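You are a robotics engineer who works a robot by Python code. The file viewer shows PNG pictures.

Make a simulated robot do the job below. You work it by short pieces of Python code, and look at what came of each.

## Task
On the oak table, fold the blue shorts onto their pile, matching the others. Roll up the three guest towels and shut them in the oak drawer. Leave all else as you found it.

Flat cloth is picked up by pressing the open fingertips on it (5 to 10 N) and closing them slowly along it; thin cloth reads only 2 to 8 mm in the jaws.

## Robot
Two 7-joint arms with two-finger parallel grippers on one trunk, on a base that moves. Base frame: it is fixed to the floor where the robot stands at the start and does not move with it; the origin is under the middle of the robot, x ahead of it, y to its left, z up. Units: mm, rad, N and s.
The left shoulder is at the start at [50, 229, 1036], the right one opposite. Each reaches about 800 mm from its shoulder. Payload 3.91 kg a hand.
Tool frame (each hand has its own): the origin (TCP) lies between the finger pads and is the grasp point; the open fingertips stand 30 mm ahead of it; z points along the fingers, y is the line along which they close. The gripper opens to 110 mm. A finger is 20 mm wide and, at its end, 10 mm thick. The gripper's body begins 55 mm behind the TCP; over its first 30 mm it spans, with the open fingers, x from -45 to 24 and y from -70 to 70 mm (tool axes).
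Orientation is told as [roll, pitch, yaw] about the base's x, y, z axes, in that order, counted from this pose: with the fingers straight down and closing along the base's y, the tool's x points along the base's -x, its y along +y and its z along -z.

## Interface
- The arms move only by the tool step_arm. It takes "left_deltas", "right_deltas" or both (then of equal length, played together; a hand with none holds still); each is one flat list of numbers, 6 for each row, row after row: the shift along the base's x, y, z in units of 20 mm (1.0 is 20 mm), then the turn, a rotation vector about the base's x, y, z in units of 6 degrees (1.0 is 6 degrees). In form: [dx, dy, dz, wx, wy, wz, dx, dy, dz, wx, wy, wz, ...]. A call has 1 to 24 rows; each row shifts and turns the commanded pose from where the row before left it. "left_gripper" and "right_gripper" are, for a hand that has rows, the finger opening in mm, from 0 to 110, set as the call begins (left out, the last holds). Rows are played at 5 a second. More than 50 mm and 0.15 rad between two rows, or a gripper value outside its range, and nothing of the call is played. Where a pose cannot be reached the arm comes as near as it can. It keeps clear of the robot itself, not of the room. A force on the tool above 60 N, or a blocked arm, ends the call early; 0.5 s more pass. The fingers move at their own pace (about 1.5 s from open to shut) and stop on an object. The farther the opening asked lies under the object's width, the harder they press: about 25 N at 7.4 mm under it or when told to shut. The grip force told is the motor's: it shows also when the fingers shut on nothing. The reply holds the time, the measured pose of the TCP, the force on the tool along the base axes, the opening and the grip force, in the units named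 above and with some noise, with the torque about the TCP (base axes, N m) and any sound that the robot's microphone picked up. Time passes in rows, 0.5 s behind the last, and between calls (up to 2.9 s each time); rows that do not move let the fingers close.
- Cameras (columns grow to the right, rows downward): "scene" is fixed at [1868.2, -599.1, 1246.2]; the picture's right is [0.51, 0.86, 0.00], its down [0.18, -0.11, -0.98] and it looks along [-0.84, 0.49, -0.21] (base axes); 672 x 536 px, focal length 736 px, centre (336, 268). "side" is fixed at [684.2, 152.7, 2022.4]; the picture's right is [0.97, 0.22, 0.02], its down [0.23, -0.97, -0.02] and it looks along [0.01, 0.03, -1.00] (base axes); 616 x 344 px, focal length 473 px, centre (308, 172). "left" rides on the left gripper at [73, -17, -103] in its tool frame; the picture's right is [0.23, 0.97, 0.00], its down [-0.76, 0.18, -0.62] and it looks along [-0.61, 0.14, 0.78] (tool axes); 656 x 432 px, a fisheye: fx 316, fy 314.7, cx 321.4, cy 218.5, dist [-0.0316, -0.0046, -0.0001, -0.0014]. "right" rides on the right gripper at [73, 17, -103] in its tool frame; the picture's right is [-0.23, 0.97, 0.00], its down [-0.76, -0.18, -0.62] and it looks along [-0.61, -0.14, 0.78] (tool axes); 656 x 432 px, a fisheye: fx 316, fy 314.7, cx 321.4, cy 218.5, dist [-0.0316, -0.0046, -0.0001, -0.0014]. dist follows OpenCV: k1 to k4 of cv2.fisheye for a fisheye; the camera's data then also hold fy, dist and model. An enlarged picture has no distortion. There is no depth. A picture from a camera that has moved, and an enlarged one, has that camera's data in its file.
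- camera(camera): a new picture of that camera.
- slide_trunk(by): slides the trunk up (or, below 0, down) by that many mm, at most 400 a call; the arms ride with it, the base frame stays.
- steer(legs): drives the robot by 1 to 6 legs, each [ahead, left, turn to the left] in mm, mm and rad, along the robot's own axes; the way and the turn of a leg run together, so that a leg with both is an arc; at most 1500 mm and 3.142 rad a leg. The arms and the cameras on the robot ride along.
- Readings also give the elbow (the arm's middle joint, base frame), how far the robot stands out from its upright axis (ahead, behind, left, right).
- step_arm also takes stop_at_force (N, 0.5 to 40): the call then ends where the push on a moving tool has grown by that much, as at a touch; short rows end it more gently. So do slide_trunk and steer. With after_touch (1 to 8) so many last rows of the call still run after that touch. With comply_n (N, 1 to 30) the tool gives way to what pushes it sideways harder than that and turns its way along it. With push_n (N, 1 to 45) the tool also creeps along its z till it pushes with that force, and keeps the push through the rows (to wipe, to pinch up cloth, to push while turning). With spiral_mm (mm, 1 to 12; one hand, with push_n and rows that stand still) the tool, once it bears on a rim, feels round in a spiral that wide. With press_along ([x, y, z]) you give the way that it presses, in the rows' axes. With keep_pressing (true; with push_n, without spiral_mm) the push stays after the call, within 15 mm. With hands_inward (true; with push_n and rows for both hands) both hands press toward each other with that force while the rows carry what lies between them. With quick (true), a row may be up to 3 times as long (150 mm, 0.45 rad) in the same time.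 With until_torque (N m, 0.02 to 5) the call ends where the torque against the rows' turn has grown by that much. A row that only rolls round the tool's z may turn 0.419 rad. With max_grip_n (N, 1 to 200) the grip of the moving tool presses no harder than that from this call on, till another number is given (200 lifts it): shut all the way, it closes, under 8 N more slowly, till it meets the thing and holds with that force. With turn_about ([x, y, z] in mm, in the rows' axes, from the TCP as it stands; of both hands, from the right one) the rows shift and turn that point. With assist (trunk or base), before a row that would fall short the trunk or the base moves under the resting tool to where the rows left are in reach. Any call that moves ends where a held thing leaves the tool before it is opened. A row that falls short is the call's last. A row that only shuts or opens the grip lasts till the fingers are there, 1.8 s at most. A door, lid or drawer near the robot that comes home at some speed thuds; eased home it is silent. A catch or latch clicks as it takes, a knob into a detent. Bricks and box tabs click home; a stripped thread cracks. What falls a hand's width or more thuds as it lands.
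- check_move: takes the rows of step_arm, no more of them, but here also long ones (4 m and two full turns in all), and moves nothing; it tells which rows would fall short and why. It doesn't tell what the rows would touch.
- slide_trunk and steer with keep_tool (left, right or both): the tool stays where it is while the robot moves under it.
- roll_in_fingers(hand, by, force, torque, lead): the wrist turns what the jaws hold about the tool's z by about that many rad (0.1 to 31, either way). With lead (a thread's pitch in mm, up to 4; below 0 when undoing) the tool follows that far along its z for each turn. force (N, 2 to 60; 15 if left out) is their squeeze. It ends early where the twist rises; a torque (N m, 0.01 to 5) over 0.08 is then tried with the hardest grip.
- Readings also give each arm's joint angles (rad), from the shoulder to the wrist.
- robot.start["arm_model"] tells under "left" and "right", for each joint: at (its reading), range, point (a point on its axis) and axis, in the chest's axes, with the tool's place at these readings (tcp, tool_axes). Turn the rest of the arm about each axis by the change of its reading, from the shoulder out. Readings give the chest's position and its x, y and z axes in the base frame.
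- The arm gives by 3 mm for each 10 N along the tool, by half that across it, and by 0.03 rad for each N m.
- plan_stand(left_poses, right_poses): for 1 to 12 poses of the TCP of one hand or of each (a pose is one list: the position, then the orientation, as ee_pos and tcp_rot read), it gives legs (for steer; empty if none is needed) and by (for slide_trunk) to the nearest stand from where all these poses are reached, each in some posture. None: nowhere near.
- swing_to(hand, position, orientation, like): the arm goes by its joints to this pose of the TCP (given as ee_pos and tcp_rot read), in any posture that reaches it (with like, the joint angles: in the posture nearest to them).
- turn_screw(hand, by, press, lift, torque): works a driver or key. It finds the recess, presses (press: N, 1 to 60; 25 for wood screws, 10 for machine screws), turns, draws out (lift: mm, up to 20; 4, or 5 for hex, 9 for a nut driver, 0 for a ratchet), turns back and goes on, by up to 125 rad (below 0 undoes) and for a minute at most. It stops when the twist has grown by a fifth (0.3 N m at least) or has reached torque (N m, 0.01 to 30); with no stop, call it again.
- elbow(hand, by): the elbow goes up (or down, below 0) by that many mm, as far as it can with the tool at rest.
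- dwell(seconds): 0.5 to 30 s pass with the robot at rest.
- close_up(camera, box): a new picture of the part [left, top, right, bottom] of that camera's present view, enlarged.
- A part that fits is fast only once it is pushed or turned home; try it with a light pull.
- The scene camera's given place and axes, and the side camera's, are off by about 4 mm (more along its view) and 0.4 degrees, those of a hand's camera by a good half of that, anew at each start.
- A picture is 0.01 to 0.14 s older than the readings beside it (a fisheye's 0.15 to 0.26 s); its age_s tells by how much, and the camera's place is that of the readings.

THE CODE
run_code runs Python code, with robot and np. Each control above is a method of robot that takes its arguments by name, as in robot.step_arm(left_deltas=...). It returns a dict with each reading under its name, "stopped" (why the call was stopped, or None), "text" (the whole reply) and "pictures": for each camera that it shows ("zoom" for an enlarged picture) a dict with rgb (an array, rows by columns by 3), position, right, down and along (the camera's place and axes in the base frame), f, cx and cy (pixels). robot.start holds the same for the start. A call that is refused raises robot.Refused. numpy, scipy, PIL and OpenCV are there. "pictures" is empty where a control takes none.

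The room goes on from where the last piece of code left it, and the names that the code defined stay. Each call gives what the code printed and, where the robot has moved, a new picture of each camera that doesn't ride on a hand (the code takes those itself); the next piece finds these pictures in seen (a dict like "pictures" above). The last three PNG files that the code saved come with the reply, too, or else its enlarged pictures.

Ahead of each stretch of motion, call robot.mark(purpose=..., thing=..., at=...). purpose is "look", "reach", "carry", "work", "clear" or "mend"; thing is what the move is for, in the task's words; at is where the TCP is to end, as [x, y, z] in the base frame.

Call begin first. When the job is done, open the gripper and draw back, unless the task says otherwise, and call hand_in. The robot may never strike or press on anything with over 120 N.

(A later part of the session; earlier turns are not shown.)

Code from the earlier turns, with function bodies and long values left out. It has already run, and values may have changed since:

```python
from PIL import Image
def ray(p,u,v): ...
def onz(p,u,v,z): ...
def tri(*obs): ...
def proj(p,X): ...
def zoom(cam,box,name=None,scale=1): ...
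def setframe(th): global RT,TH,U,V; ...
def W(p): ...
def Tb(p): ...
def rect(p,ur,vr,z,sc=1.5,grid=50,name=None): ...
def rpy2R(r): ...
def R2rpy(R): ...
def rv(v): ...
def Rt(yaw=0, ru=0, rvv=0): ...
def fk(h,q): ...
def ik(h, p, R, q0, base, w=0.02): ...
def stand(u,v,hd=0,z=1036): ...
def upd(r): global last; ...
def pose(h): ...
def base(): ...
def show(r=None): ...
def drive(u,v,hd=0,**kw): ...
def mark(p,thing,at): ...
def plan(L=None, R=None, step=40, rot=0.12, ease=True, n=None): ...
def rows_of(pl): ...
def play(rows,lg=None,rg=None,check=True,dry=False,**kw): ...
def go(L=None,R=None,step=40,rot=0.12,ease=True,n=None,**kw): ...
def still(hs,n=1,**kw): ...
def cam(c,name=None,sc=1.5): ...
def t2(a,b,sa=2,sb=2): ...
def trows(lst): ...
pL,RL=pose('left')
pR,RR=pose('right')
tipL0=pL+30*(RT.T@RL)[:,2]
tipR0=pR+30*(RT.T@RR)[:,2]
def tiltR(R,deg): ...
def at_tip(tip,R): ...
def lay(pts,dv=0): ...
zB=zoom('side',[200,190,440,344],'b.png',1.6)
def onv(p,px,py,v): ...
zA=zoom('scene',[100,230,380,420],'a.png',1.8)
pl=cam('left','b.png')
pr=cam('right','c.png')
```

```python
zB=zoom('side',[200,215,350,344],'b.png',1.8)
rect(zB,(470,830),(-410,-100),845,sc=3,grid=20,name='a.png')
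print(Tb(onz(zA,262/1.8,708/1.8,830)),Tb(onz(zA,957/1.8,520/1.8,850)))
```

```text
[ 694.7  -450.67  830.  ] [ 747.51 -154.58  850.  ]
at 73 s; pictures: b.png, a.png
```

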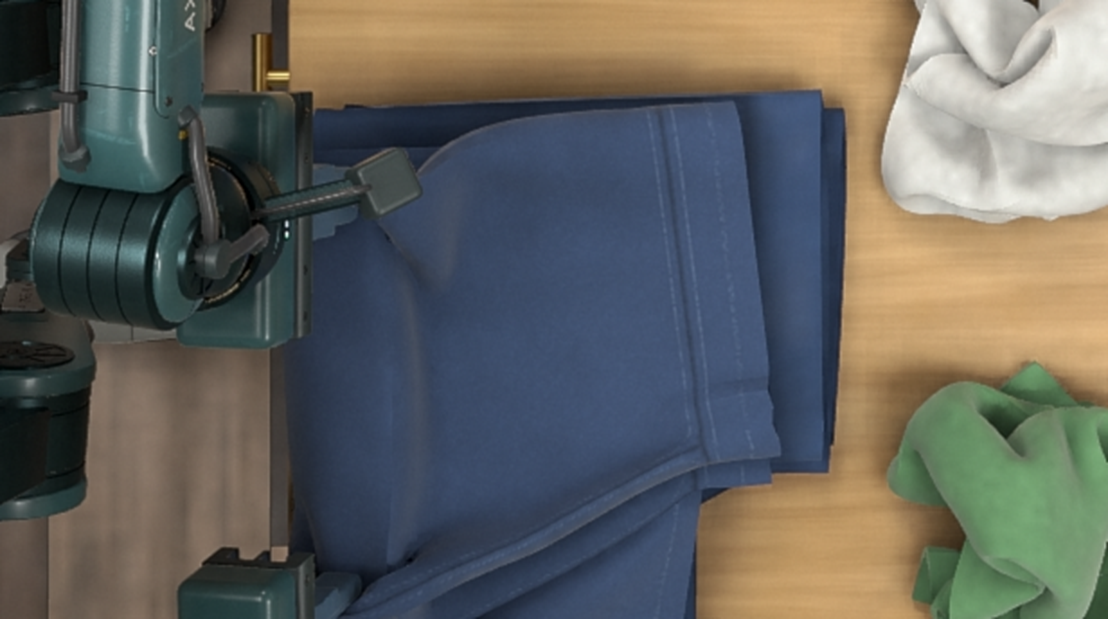

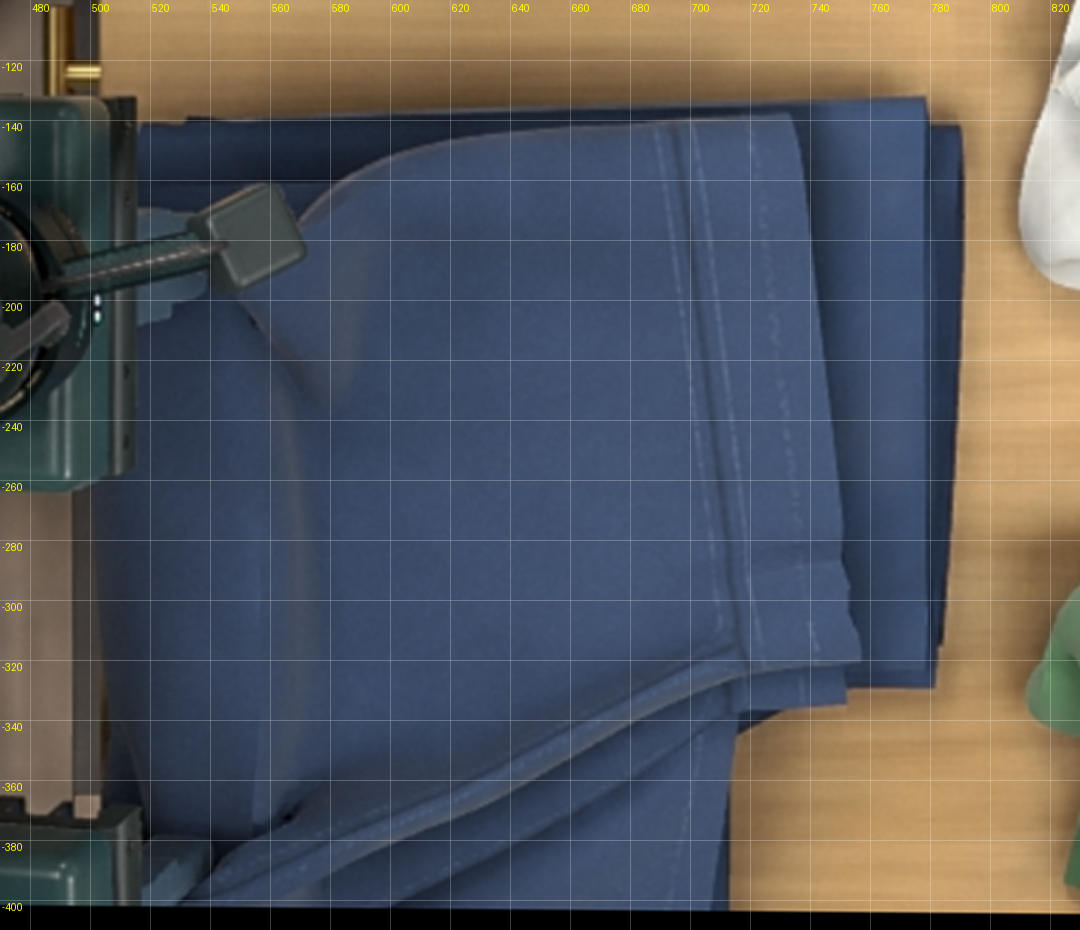

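```python
vL=tipL0[1]+5;vR=tipR0[1]+5
go(L=[at_tip((541,vL,864),tiltR(RL,-4)),at_tip((558,vL+1,856),tiltR(RL,2))],R=[at_tip((543,vR,864),tiltR(RR,-4)),at_tip((551,vR+1,856),tiltR(RR,2))],step=9,rot=0.07);show()
zA=zoom('scene',[100,250,360,420],'a.png',1.6)
zB=zoom('side',[200,215,350,344])
rect(zB,(470,830),(-410,-100),845,sc=3,grid=20,name='b.png')
```

```text
L [ 557.9 -182.   886.3] z [-0.04 -0.07 -1.  ] y [ 0.01 -1.    0.07] F [-1.2 -3.8  1.2] w 4.1 g 25.1 q [ 1.04  0.57 -1.66  1.89  1.08 -1.32 -1.75]
R [ 551.8 -384.8  885.9] z [-0.03  0.04 -1.  ] y [ 0.01 -1.   -0.04] F [-2.3  3.1 -0.2] w 6.0 g 15.5 q [ 1.17  0.66 -1.82  1.96 -2.04  1.22  1.4 ]
base [ 217.2 -265.4] -0.3 chest z 1282.3 t 74.3 stopped None
  >> left joints allow a turn about the tool's z of: [1.396, -5.585] | right joints allow a turn about the tool's z of: [1.745, -4.538] | stops so far: 1
at 74 s; pictures: scene, side, a.png, b.png
```

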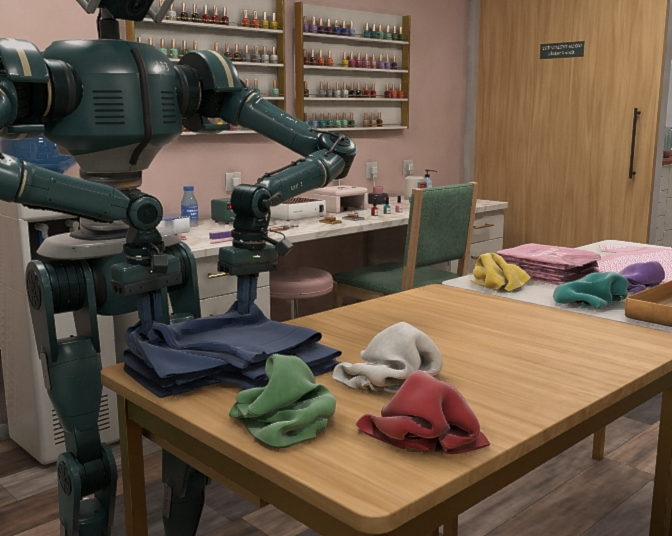

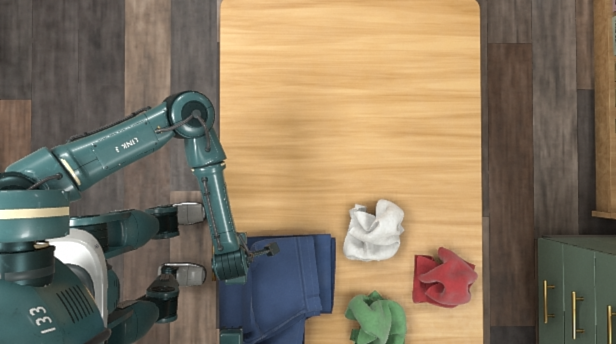

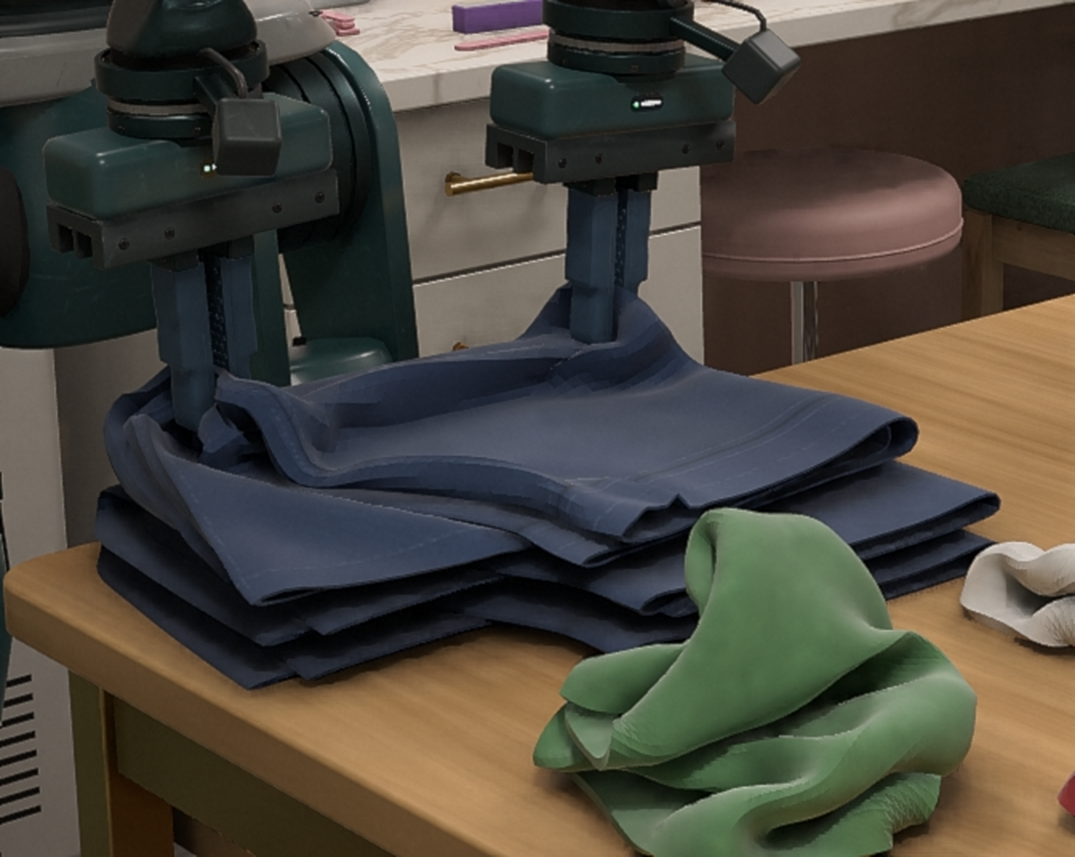

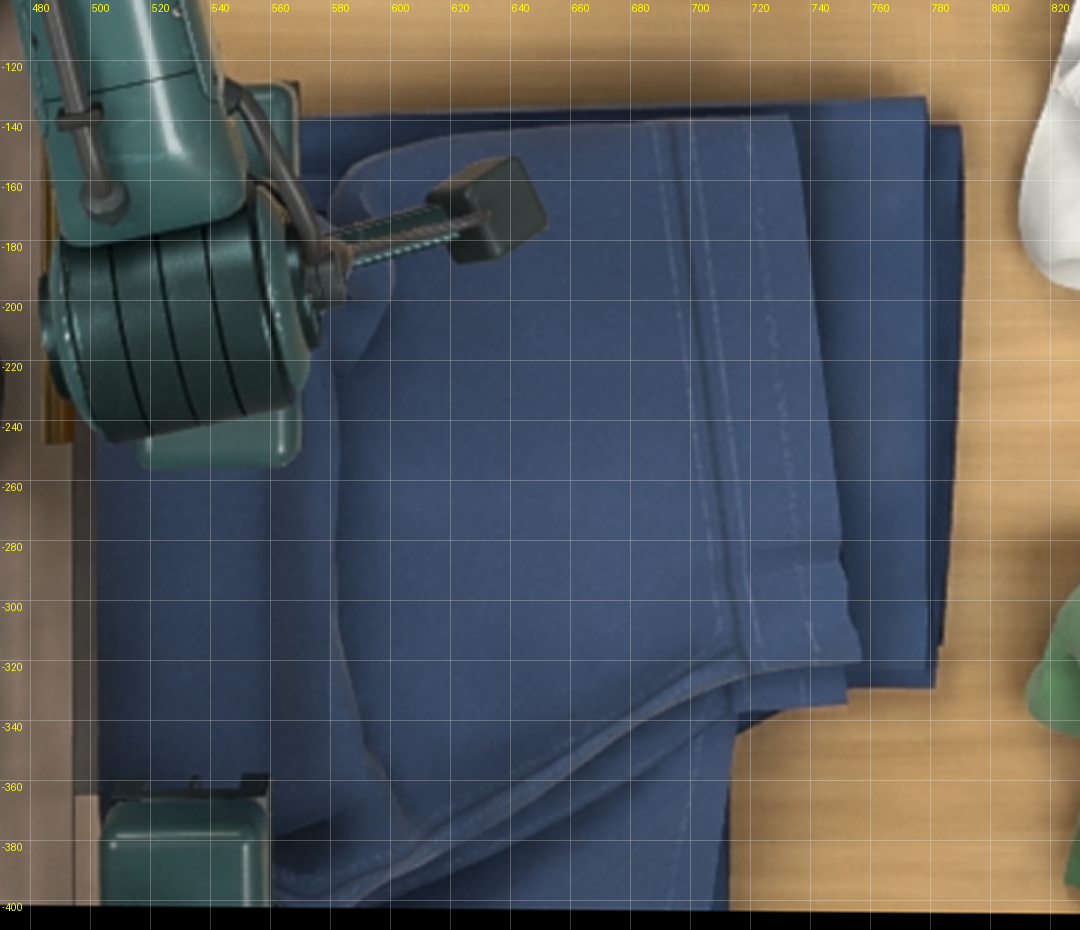

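```python
mark('clear','blue shorts',(552,-410,950))
pL,RL2=pose('left');pR,RR2=pose('right')
go(L=[(pL+[0,10,2],None),(pL+[0,30,12],None),(pL+[10,34,65],Rt(-180))],R=[(pR+[0,-10,2],None),(pR+[0,-30,12],None),(pR+[10,-34,65],Rt(-180))],step=12,lg=40,rg=40);show()
zA=zoom('scene',[100,270,360,420],'a.png',1.6)
pl=cam('left','b.png');pr=cam('right','c.png')
```

```text
L [ 568.6 -146.6  951.1] z [-0.    0.01 -1.  ] y [ 0.   -1.   -0.01] F [ 0.2  0.9 -0.4] w 40.2 g 0.1 q [ 1.17  0.67 -1.61  2.04  1.16 -1.47 -1.74]
R [ 561.8 -419.7  950.5] z [-0.01 -0.   -1.  ] y [-0. -1.  0.] F [-1.4 -0.9 -1. ] w 40.0 g 0.0 q [ 1.31  0.79 -1.78  2.1  -1.93  1.34  1.38]
base [ 217.2 -265.4] -0.3 chest z 1282.3 t 76.6 stopped None
  >> left joints allow a turn about the tool's z of: [1.396, -5.061] | right joints allow a turn about the tool's z of: [1.745, -4.538] | stops so far: 1
at 77 s; pictures: scene, side, a.png, b.png, c.png
```

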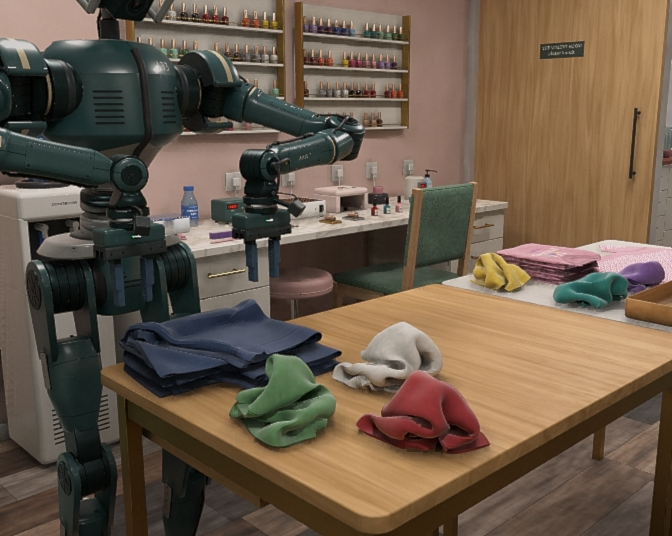

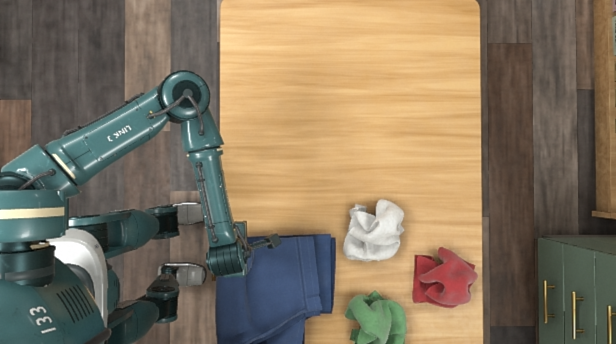

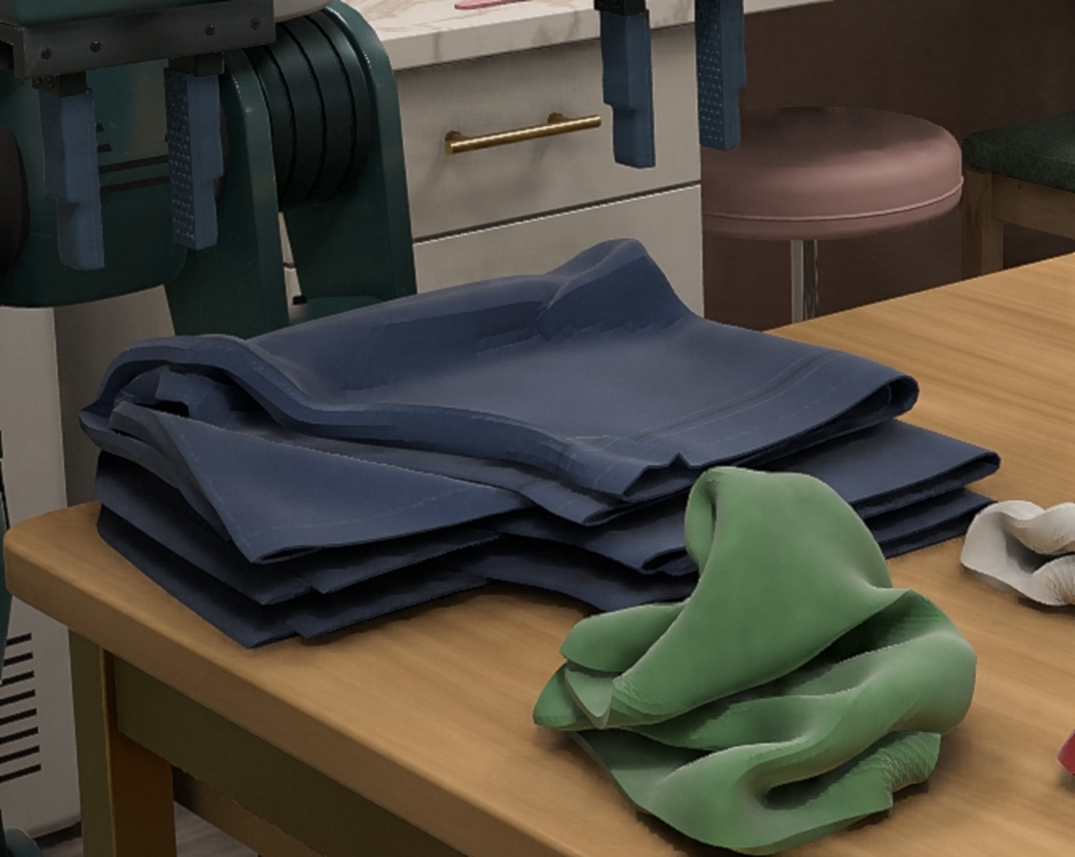

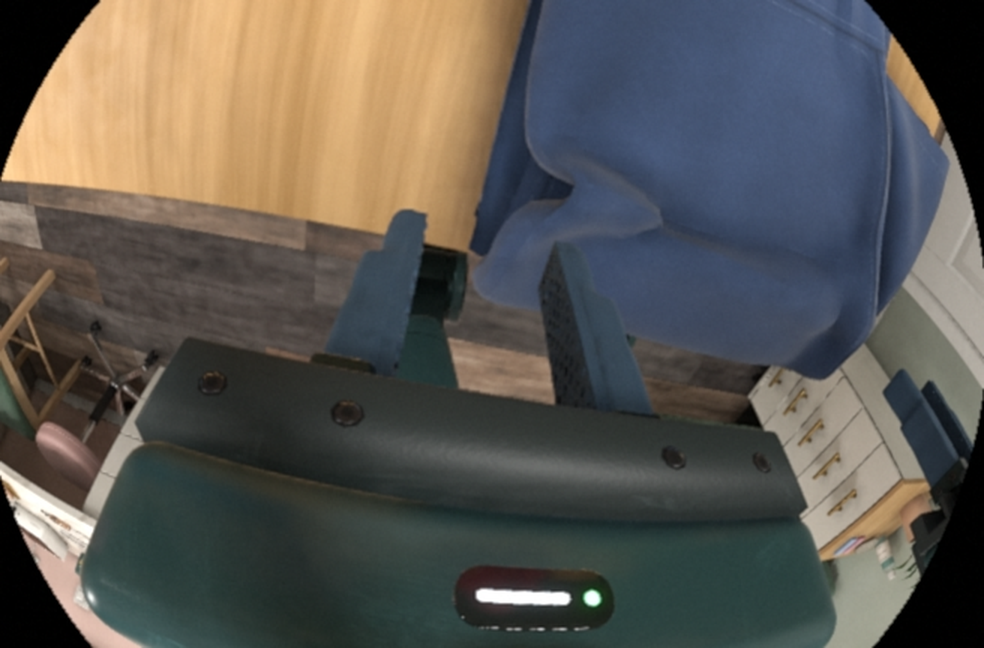

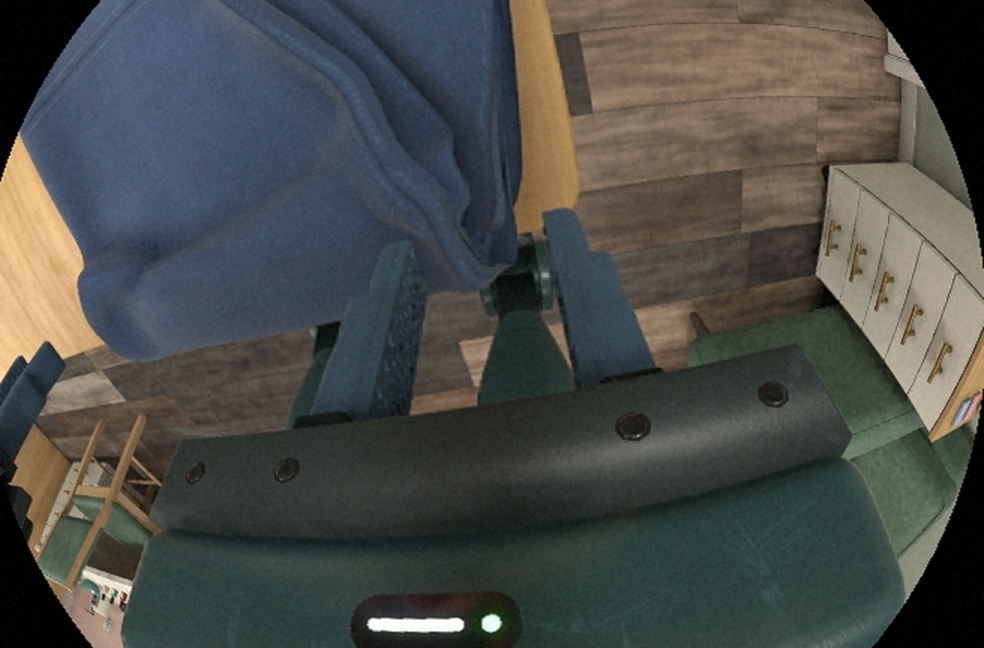

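```python
mark('mend','blue shorts',(730,-205,865))
go(L=[((680,-190,950),Rt(-120,0,3)),((732,-203,905),Rt(-86,0,8))],lg=40,rot=0.14);show()
pl=cam('left','a.png')
rect(pl,(640,860),(-330,-110),845,sc=4,grid=20,name='b.png')
```

```text
L [ 731.4 -202.7  905.1] z [-0.14  0.   -0.99] y [ 0.99  0.08 -0.14] F [ 0.4  0.5 -0.3] w 40.2 g 0.1 q [ 1.12  0.18 -1.39  1.    1.24 -1.51 -0.69]
R [ 561.8 -419.7  950.4] z [-0.01 -0.   -1.  ] y [-0. -1.  0.] F [-1.6 -0.7 -0.9] w 40.0 g 0.1 q [ 1.31  0.79 -1.78  2.1  -1.93  1.34  1.38]
base [ 217.2 -265.5] -0.3 chest z 1282.1 t 79.5 stopped None
  >> left joints allow a turn about the tool's z of: [2.269, -3.84] | stops so far: 1
at 79 s; pictures: scene, side, a.png, b.png
```

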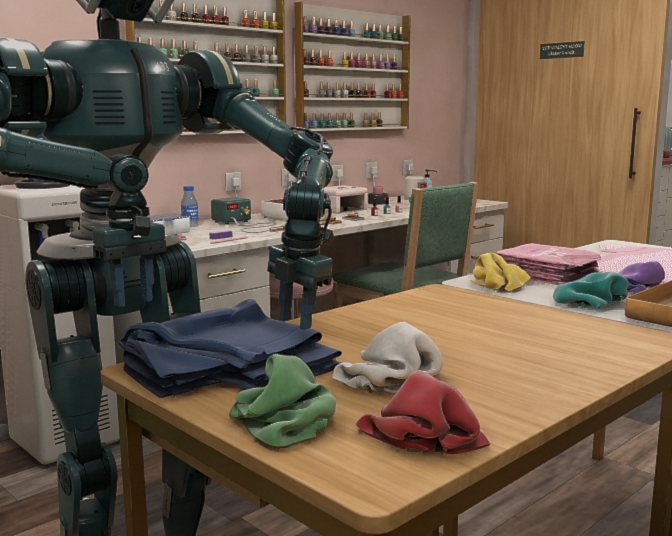

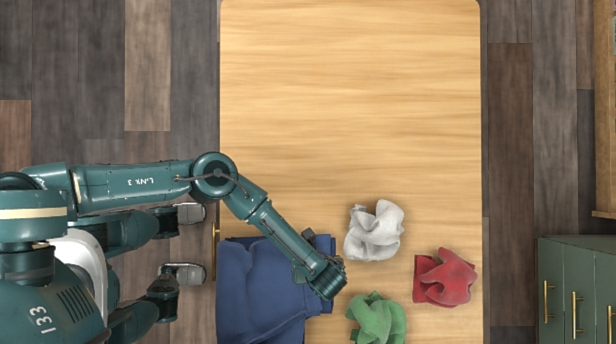

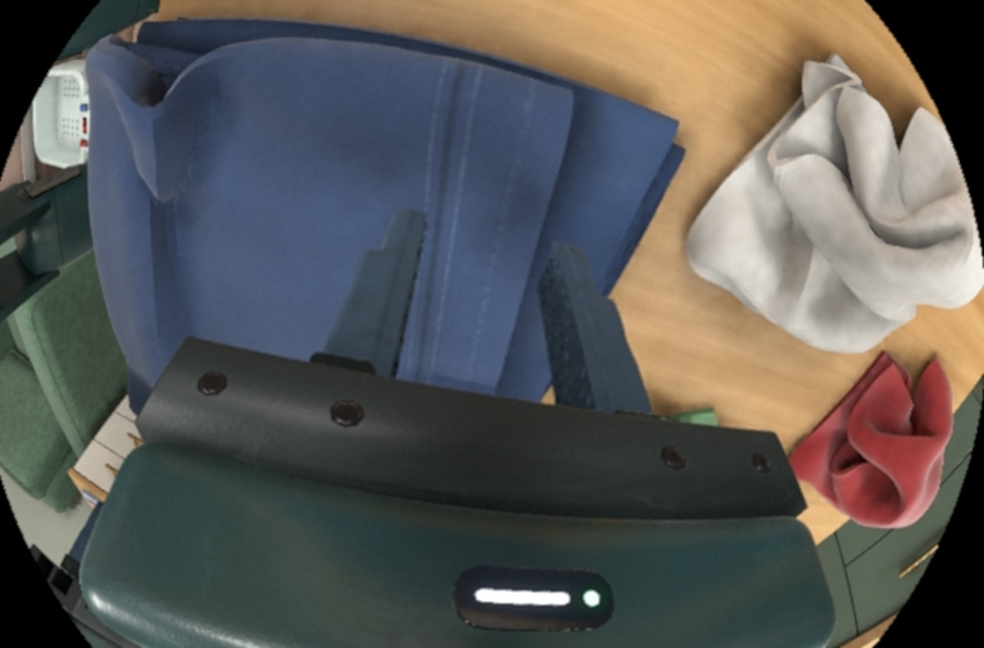

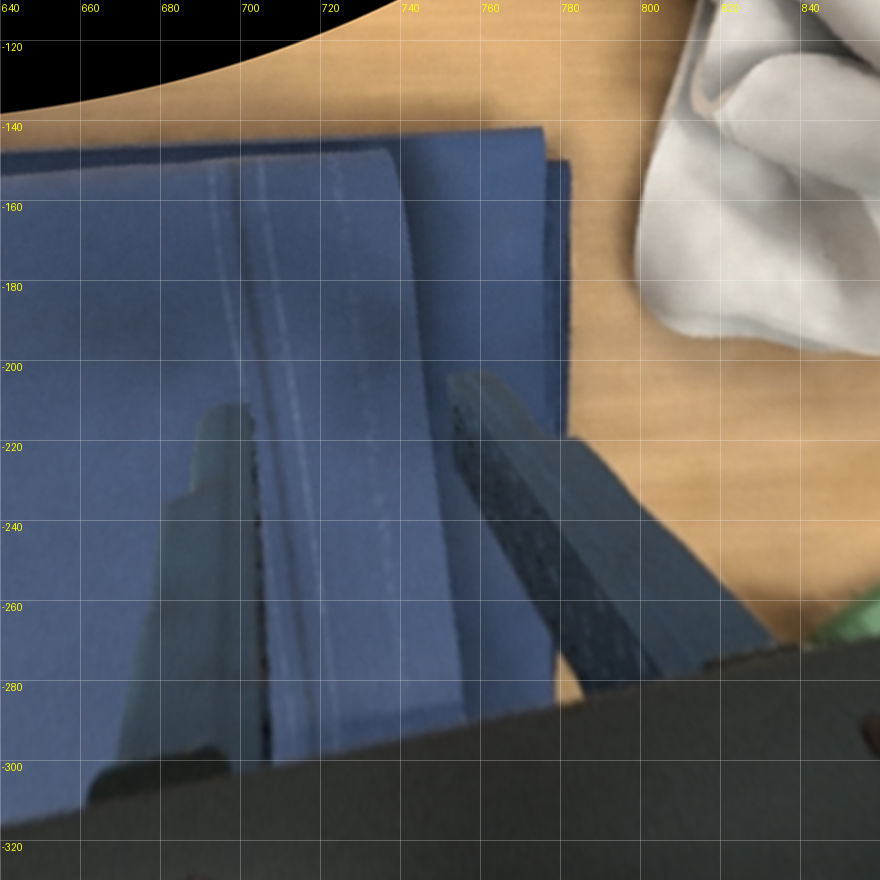

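```python
go(L=[((738,-203,870),None)],step=14)
still(['left'],5,push_n=6);show()
pl=cam('left','a.png')
zA=zoom('scene',[200,270,380,400],'b.png',1.4)
```

```text
L [ 738.1 -203.3  866.3] z [-0.14  0.   -0.99] y [ 0.99  0.07 -0.14] F [-0.4  0.9  5.7] w 40.5 g 1.0 q [ 1.07  0.1  -1.4   0.82  1.22 -1.43 -0.78]
R [ 561.5 -419.8  950.5] z [-0.01 -0.   -1.  ] y [-0. -1.  0.] F [-1.7 -0.7 -1. ] w 40.0 g 0.1 q [ 1.31  0.79 -1.78  2.1  -1.93  1.34  1.38]
base [ 217.2 -265.4] -0.3 chest z 1282.1 t 81.8 stopped None
  >> left joints allow a turn about the tool's z of: [2.094, -3.84] | stops so far: 1
at 82 s; pictures: scene, side, a.png, b.png
```

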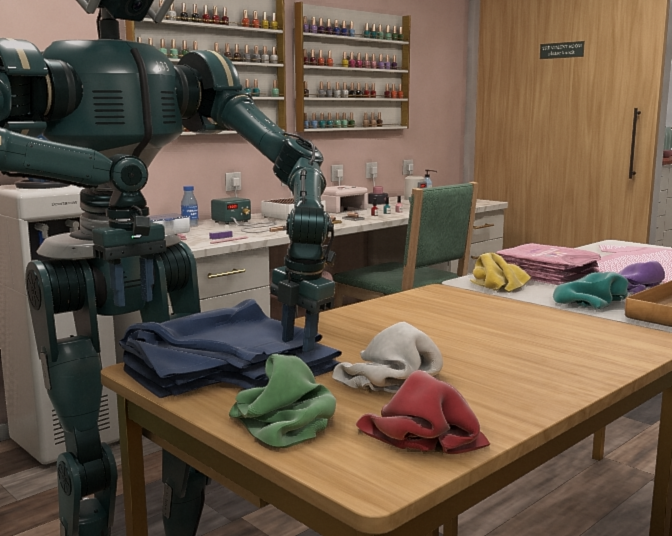

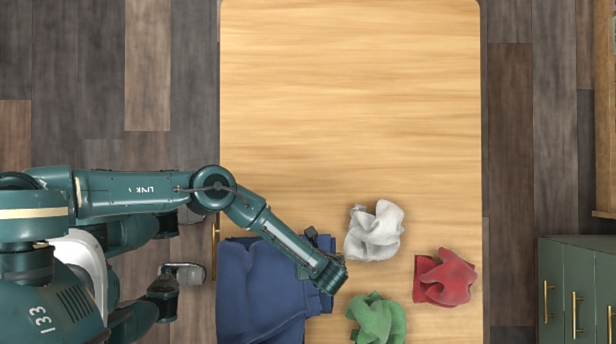

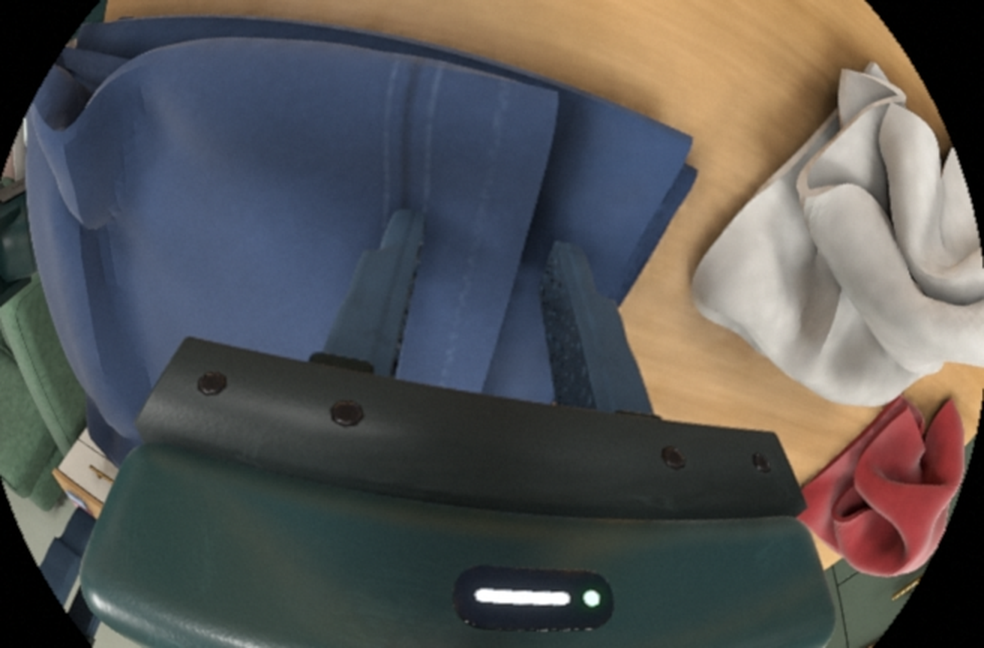

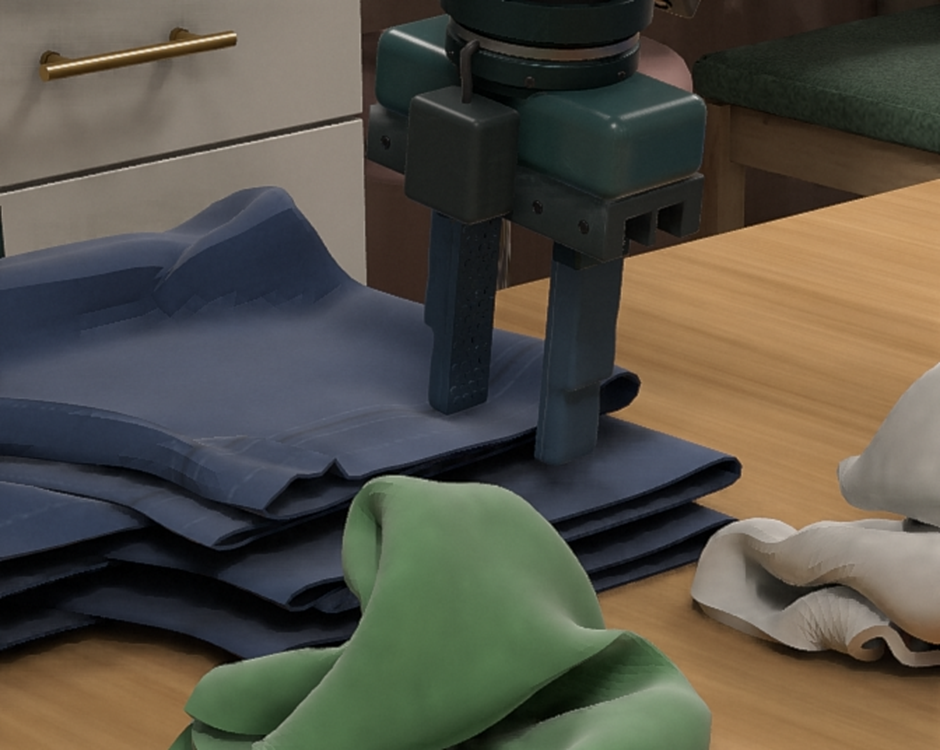

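```python
p,Rm=pose('left');Rl=RT.T@Rm
piv=p+30*Rl[:,2]-22*Rl[:,1]
Rn=Rt(-86,0,17);Rnl=RT.T@Rn
pn=piv-30*Rnl[:,2]+22*Rnl[:,1]
go(L=[(pn,Rn)],rot=0.08);show()
y=Rnl[:,1]
play({'left':trows([-7*y,-5*y,-2*y,0*y,0*y,0*y,0*y])},lg=0,push_n=6,check=False);show()
pl=cam('left','a.png')
zA=zoom('scene',[200,270,380,400],'b.png',1.4)
```

```text
L [ 744.2 -202.8  866.4] z [-0.28  0.   -0.96] y [ 0.96  0.07 -0.28] F [-0.6  3.8 16.3] w 39.1 g 0.0 q [ 1.12 -0.1  -1.35  0.37  1.29 -1.5  -1.04]
R [ 560.7 -419.8  950.8] z [-0.01 -0.   -1.  ] y [-0. -1.  0.] F [-1.5 -0.9 -1.1] w 40.0 g 0.2 q [ 1.31  0.79 -1.78  2.1  -1.93  1.34  1.38]
base [ 217.2 -265.4] -0.3 chest z 1281.9 t 82.9 stopped None
  >> left joints allow a turn about the tool's z of: [1.92, -4.014] | stops so far: 1
L [ 729.7 -204.6  871.4] z [-0.29  0.   -0.96] y [ 0.95  0.07 -0.29] F [0.5 0.6 6.1] w 2.8 g 25.2 q [ 1.09  0.   -1.35  0.61  1.29 -1.54 -0.92]
R [ 561.2 -419.5  950.5] z [-0.   -0.01 -1.  ] y [-0.   -1.    0.01] F [-1.5 -0.7 -1.3] w 40.0 g 0.1 q [ 1.31  0.78 -1.78  2.1  -1.94  1.34  1.38]
base [ 217.2 -265.4] -0.3 chest z 1281.8 t 84.5 stopped None
  >> left joints allow a turn about the tool's z of: [2.094, -4.014] | stops so far: 1
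at 85 s; pictures: scene, side, a.png, b.png
```

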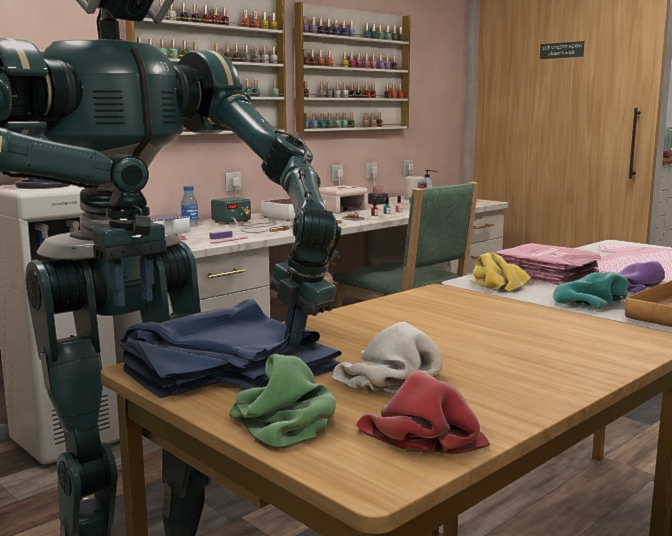

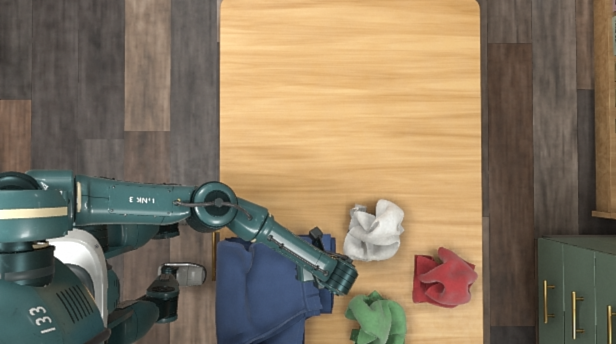

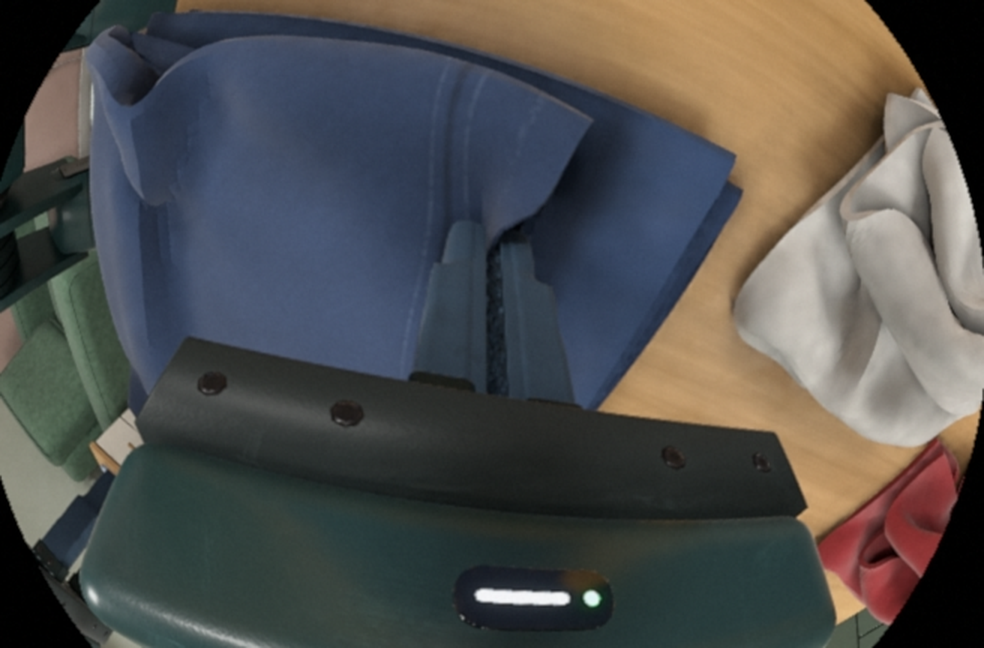

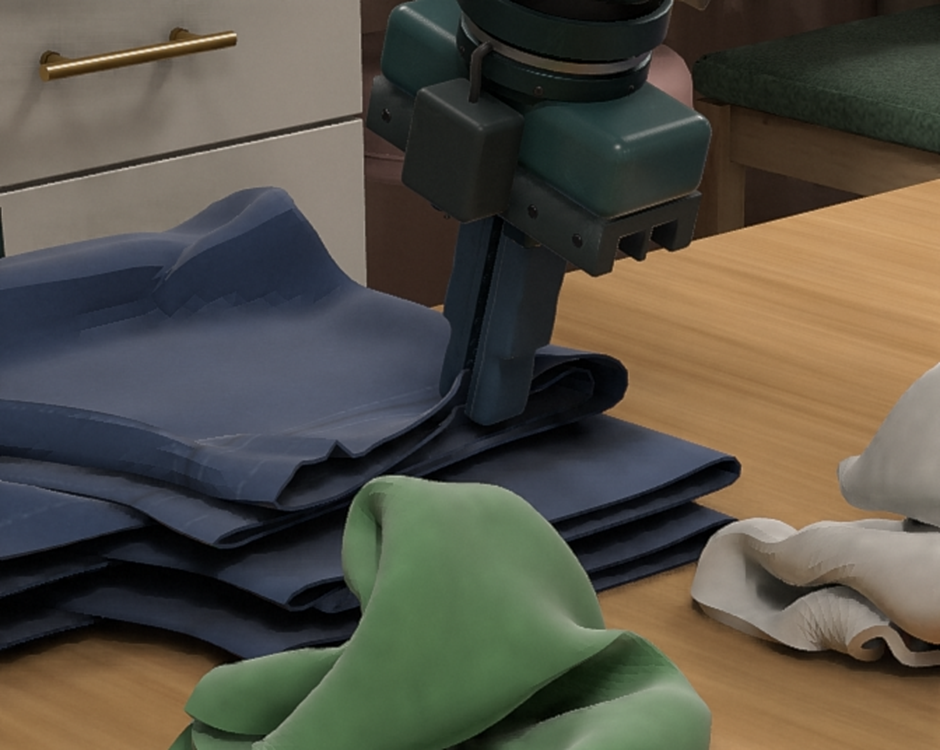

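```python
p,Rm=pose('left')
go(L=[(p+[4,0,18],Rt(-87,0,12)),(p+[36,1,22],Rt(-89,0,5))],step=8,rot=0.06);show()
pl=cam('left','a.png')
zA=zoom('scene',[100,270,380,420],'b.png',1.6)
zB=zoom('side',[200,215,350,344])
rect(zB,(470,830),(-410,-100),845,sc=3,grid=20,name='c.png')
```

```text
L [ 765.2 -203.3  891. ] z [-0.09  0.   -1.  ] y [ 1.    0.02 -0.09] F [-0.3  0.4  0. ] w 2.8 g 25.1 q [ 1.12  0.08 -1.36  0.78  1.19 -1.43 -0.86]
R [ 561.7 -419.6  950.5] z [-0.   -0.01 -1.  ] y [-0.   -1.    0.01] F [-1.5 -0.9 -0.9] w 40.0 g 0.1 q [ 1.31  0.78 -1.78  2.1  -1.94  1.34  1.38]
base [ 217.2 -265.4] -0.3 chest z 1281.9 t 86.5 stopped None
  >> left joints allow a turn about the tool's z of: [2.094, -4.014] | stops so far: 1
at 87 s; pictures: scene, side, a.png, b.png, c.png
```

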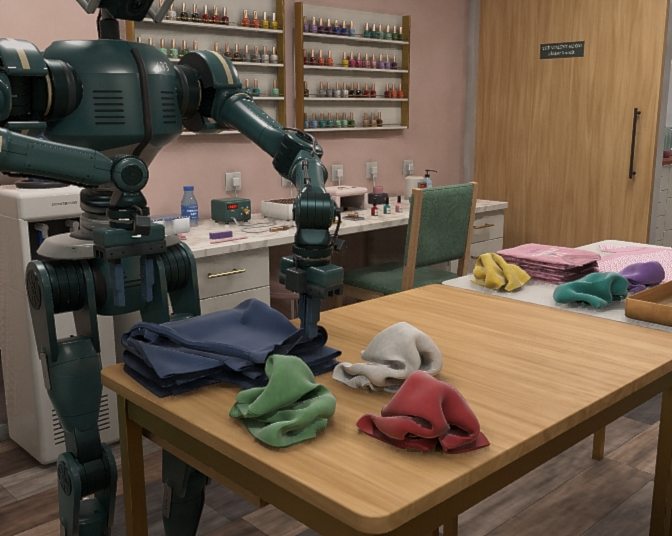

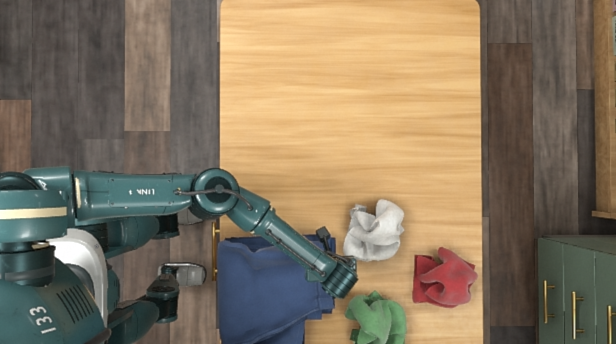

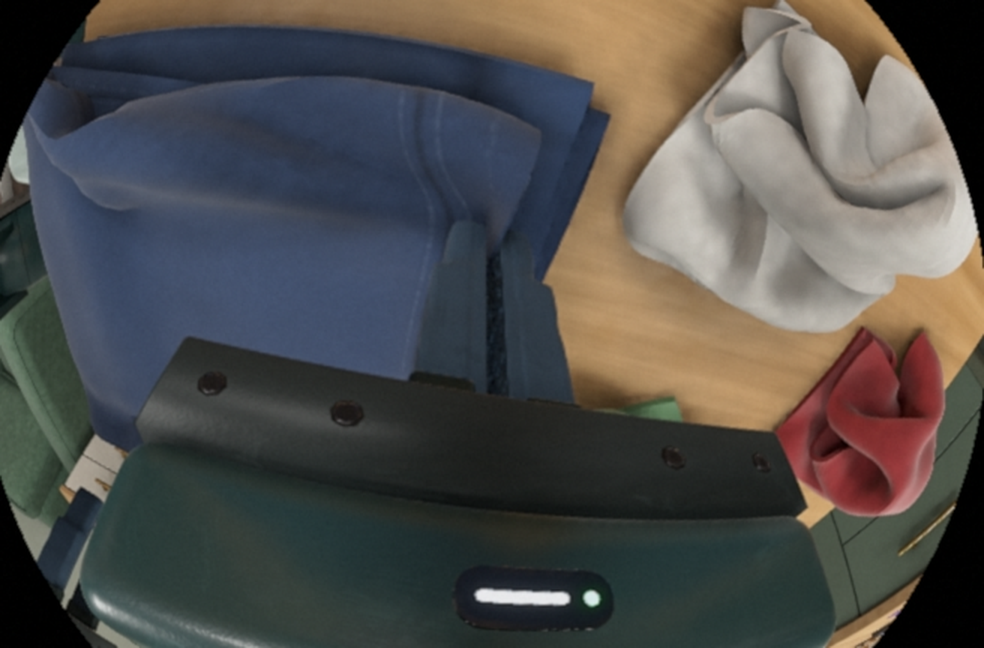

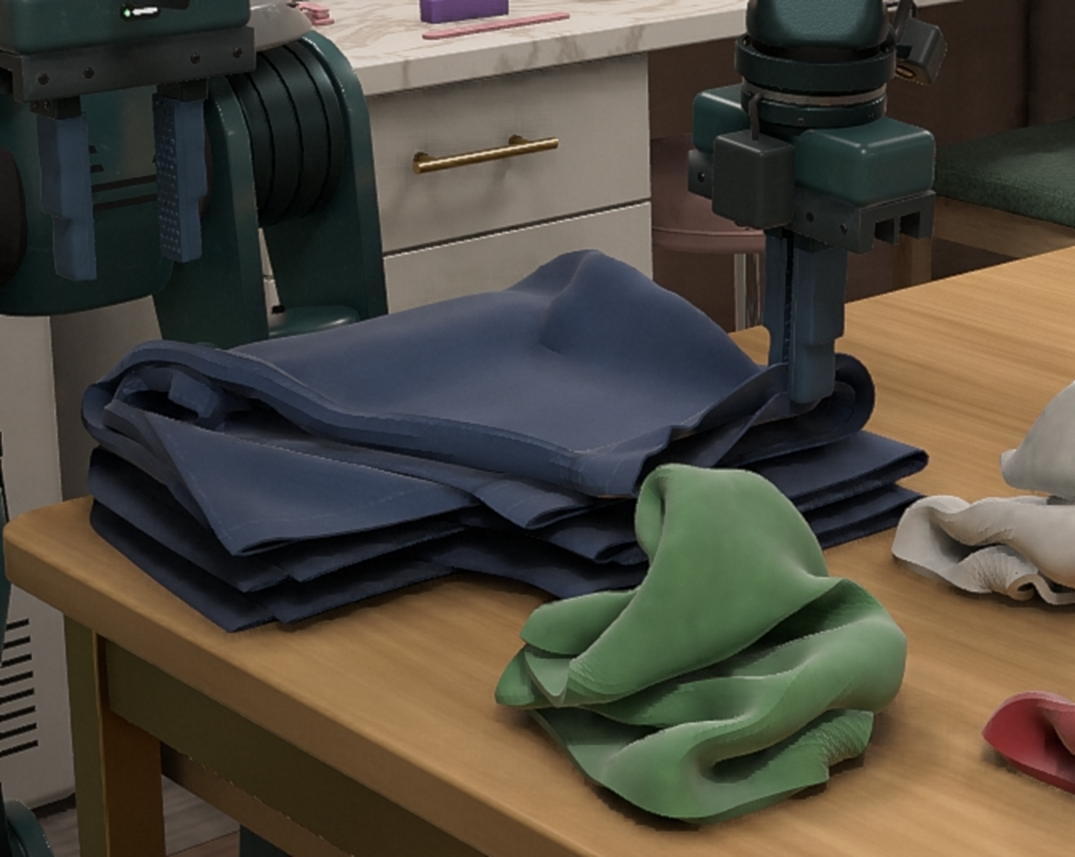

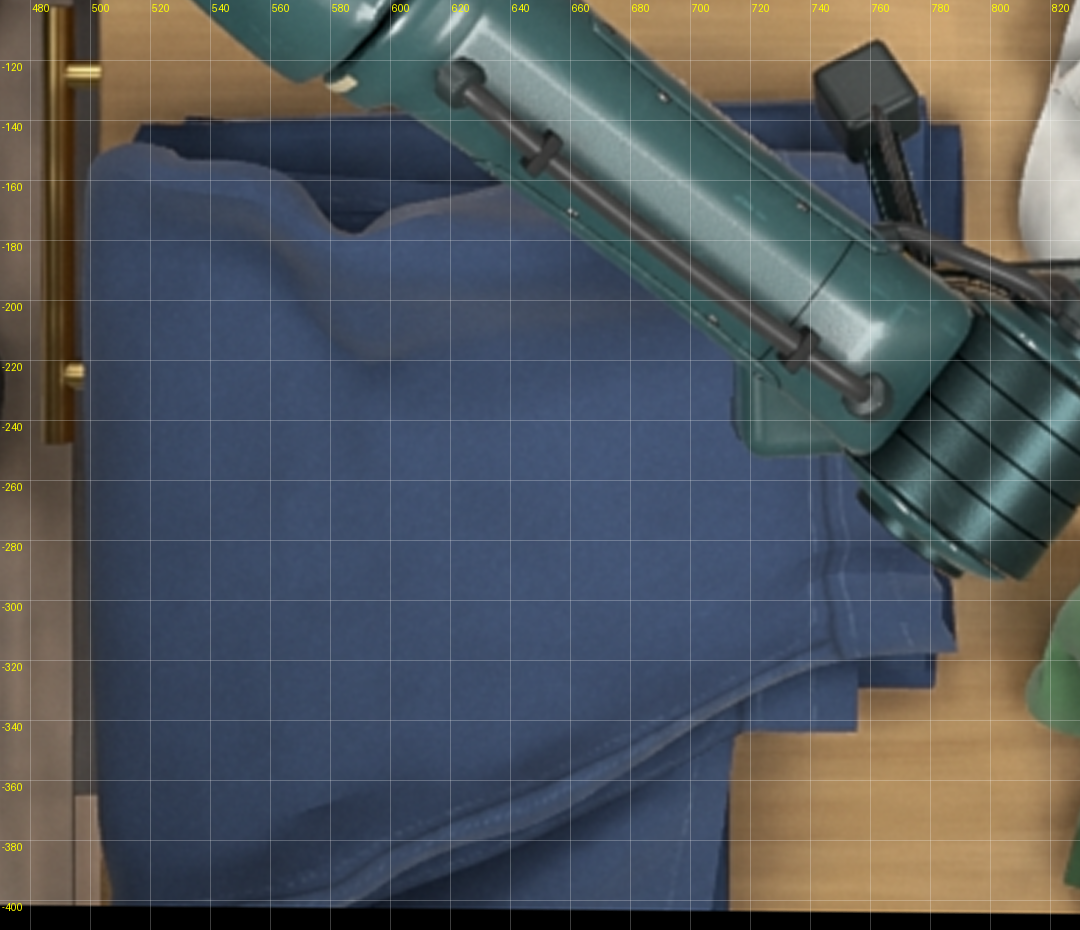

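```python
p,Rm=pose('left')
go(L=[(p+[-1,8,-12],Rt(-90,0,4))],step=8)
go(L=[(p+[10,8,-11],None),(p+[30,10,0],Rt(-90)),(p+[25,30,50],None)],step=12,lg=36);show()
pl=cam('left','a.png')
zA=zoom('scene',[100,270,380,420],'b.png',1.6)
zB=zoom('side',[200,215,350,344])
rect(zB,(470,830),(-410,-100),845,sc=3,grid=20,name='c.png')
```

```text
L [ 790.8 -174.4  941.7] z [-0.  0. -1.] y [ 1. -0. -0.] F [0.4 0.2 0.1] w 35.9 g 0.1 q [ 1.2   0.19 -1.35  0.91  1.2  -1.46 -0.87]
R [ 561.7 -419.6  950.4] z [-0.   -0.01 -1.  ] y [-0.   -1.    0.01] F [-1.3 -0.7 -1.1] w 40.0 g 0.1 q [ 1.31  0.78 -1.78  2.1  -1.94  1.34  1.38]
base [ 217.2 -265.5] -0.3 chest z 1281.8 t 90.0 stopped None
  >> left joints allow a turn about the tool's z of: [2.094, -4.014] | stops so far: 1
at 90 s; pictures: scene, side, a.png, b.png, c.png
```

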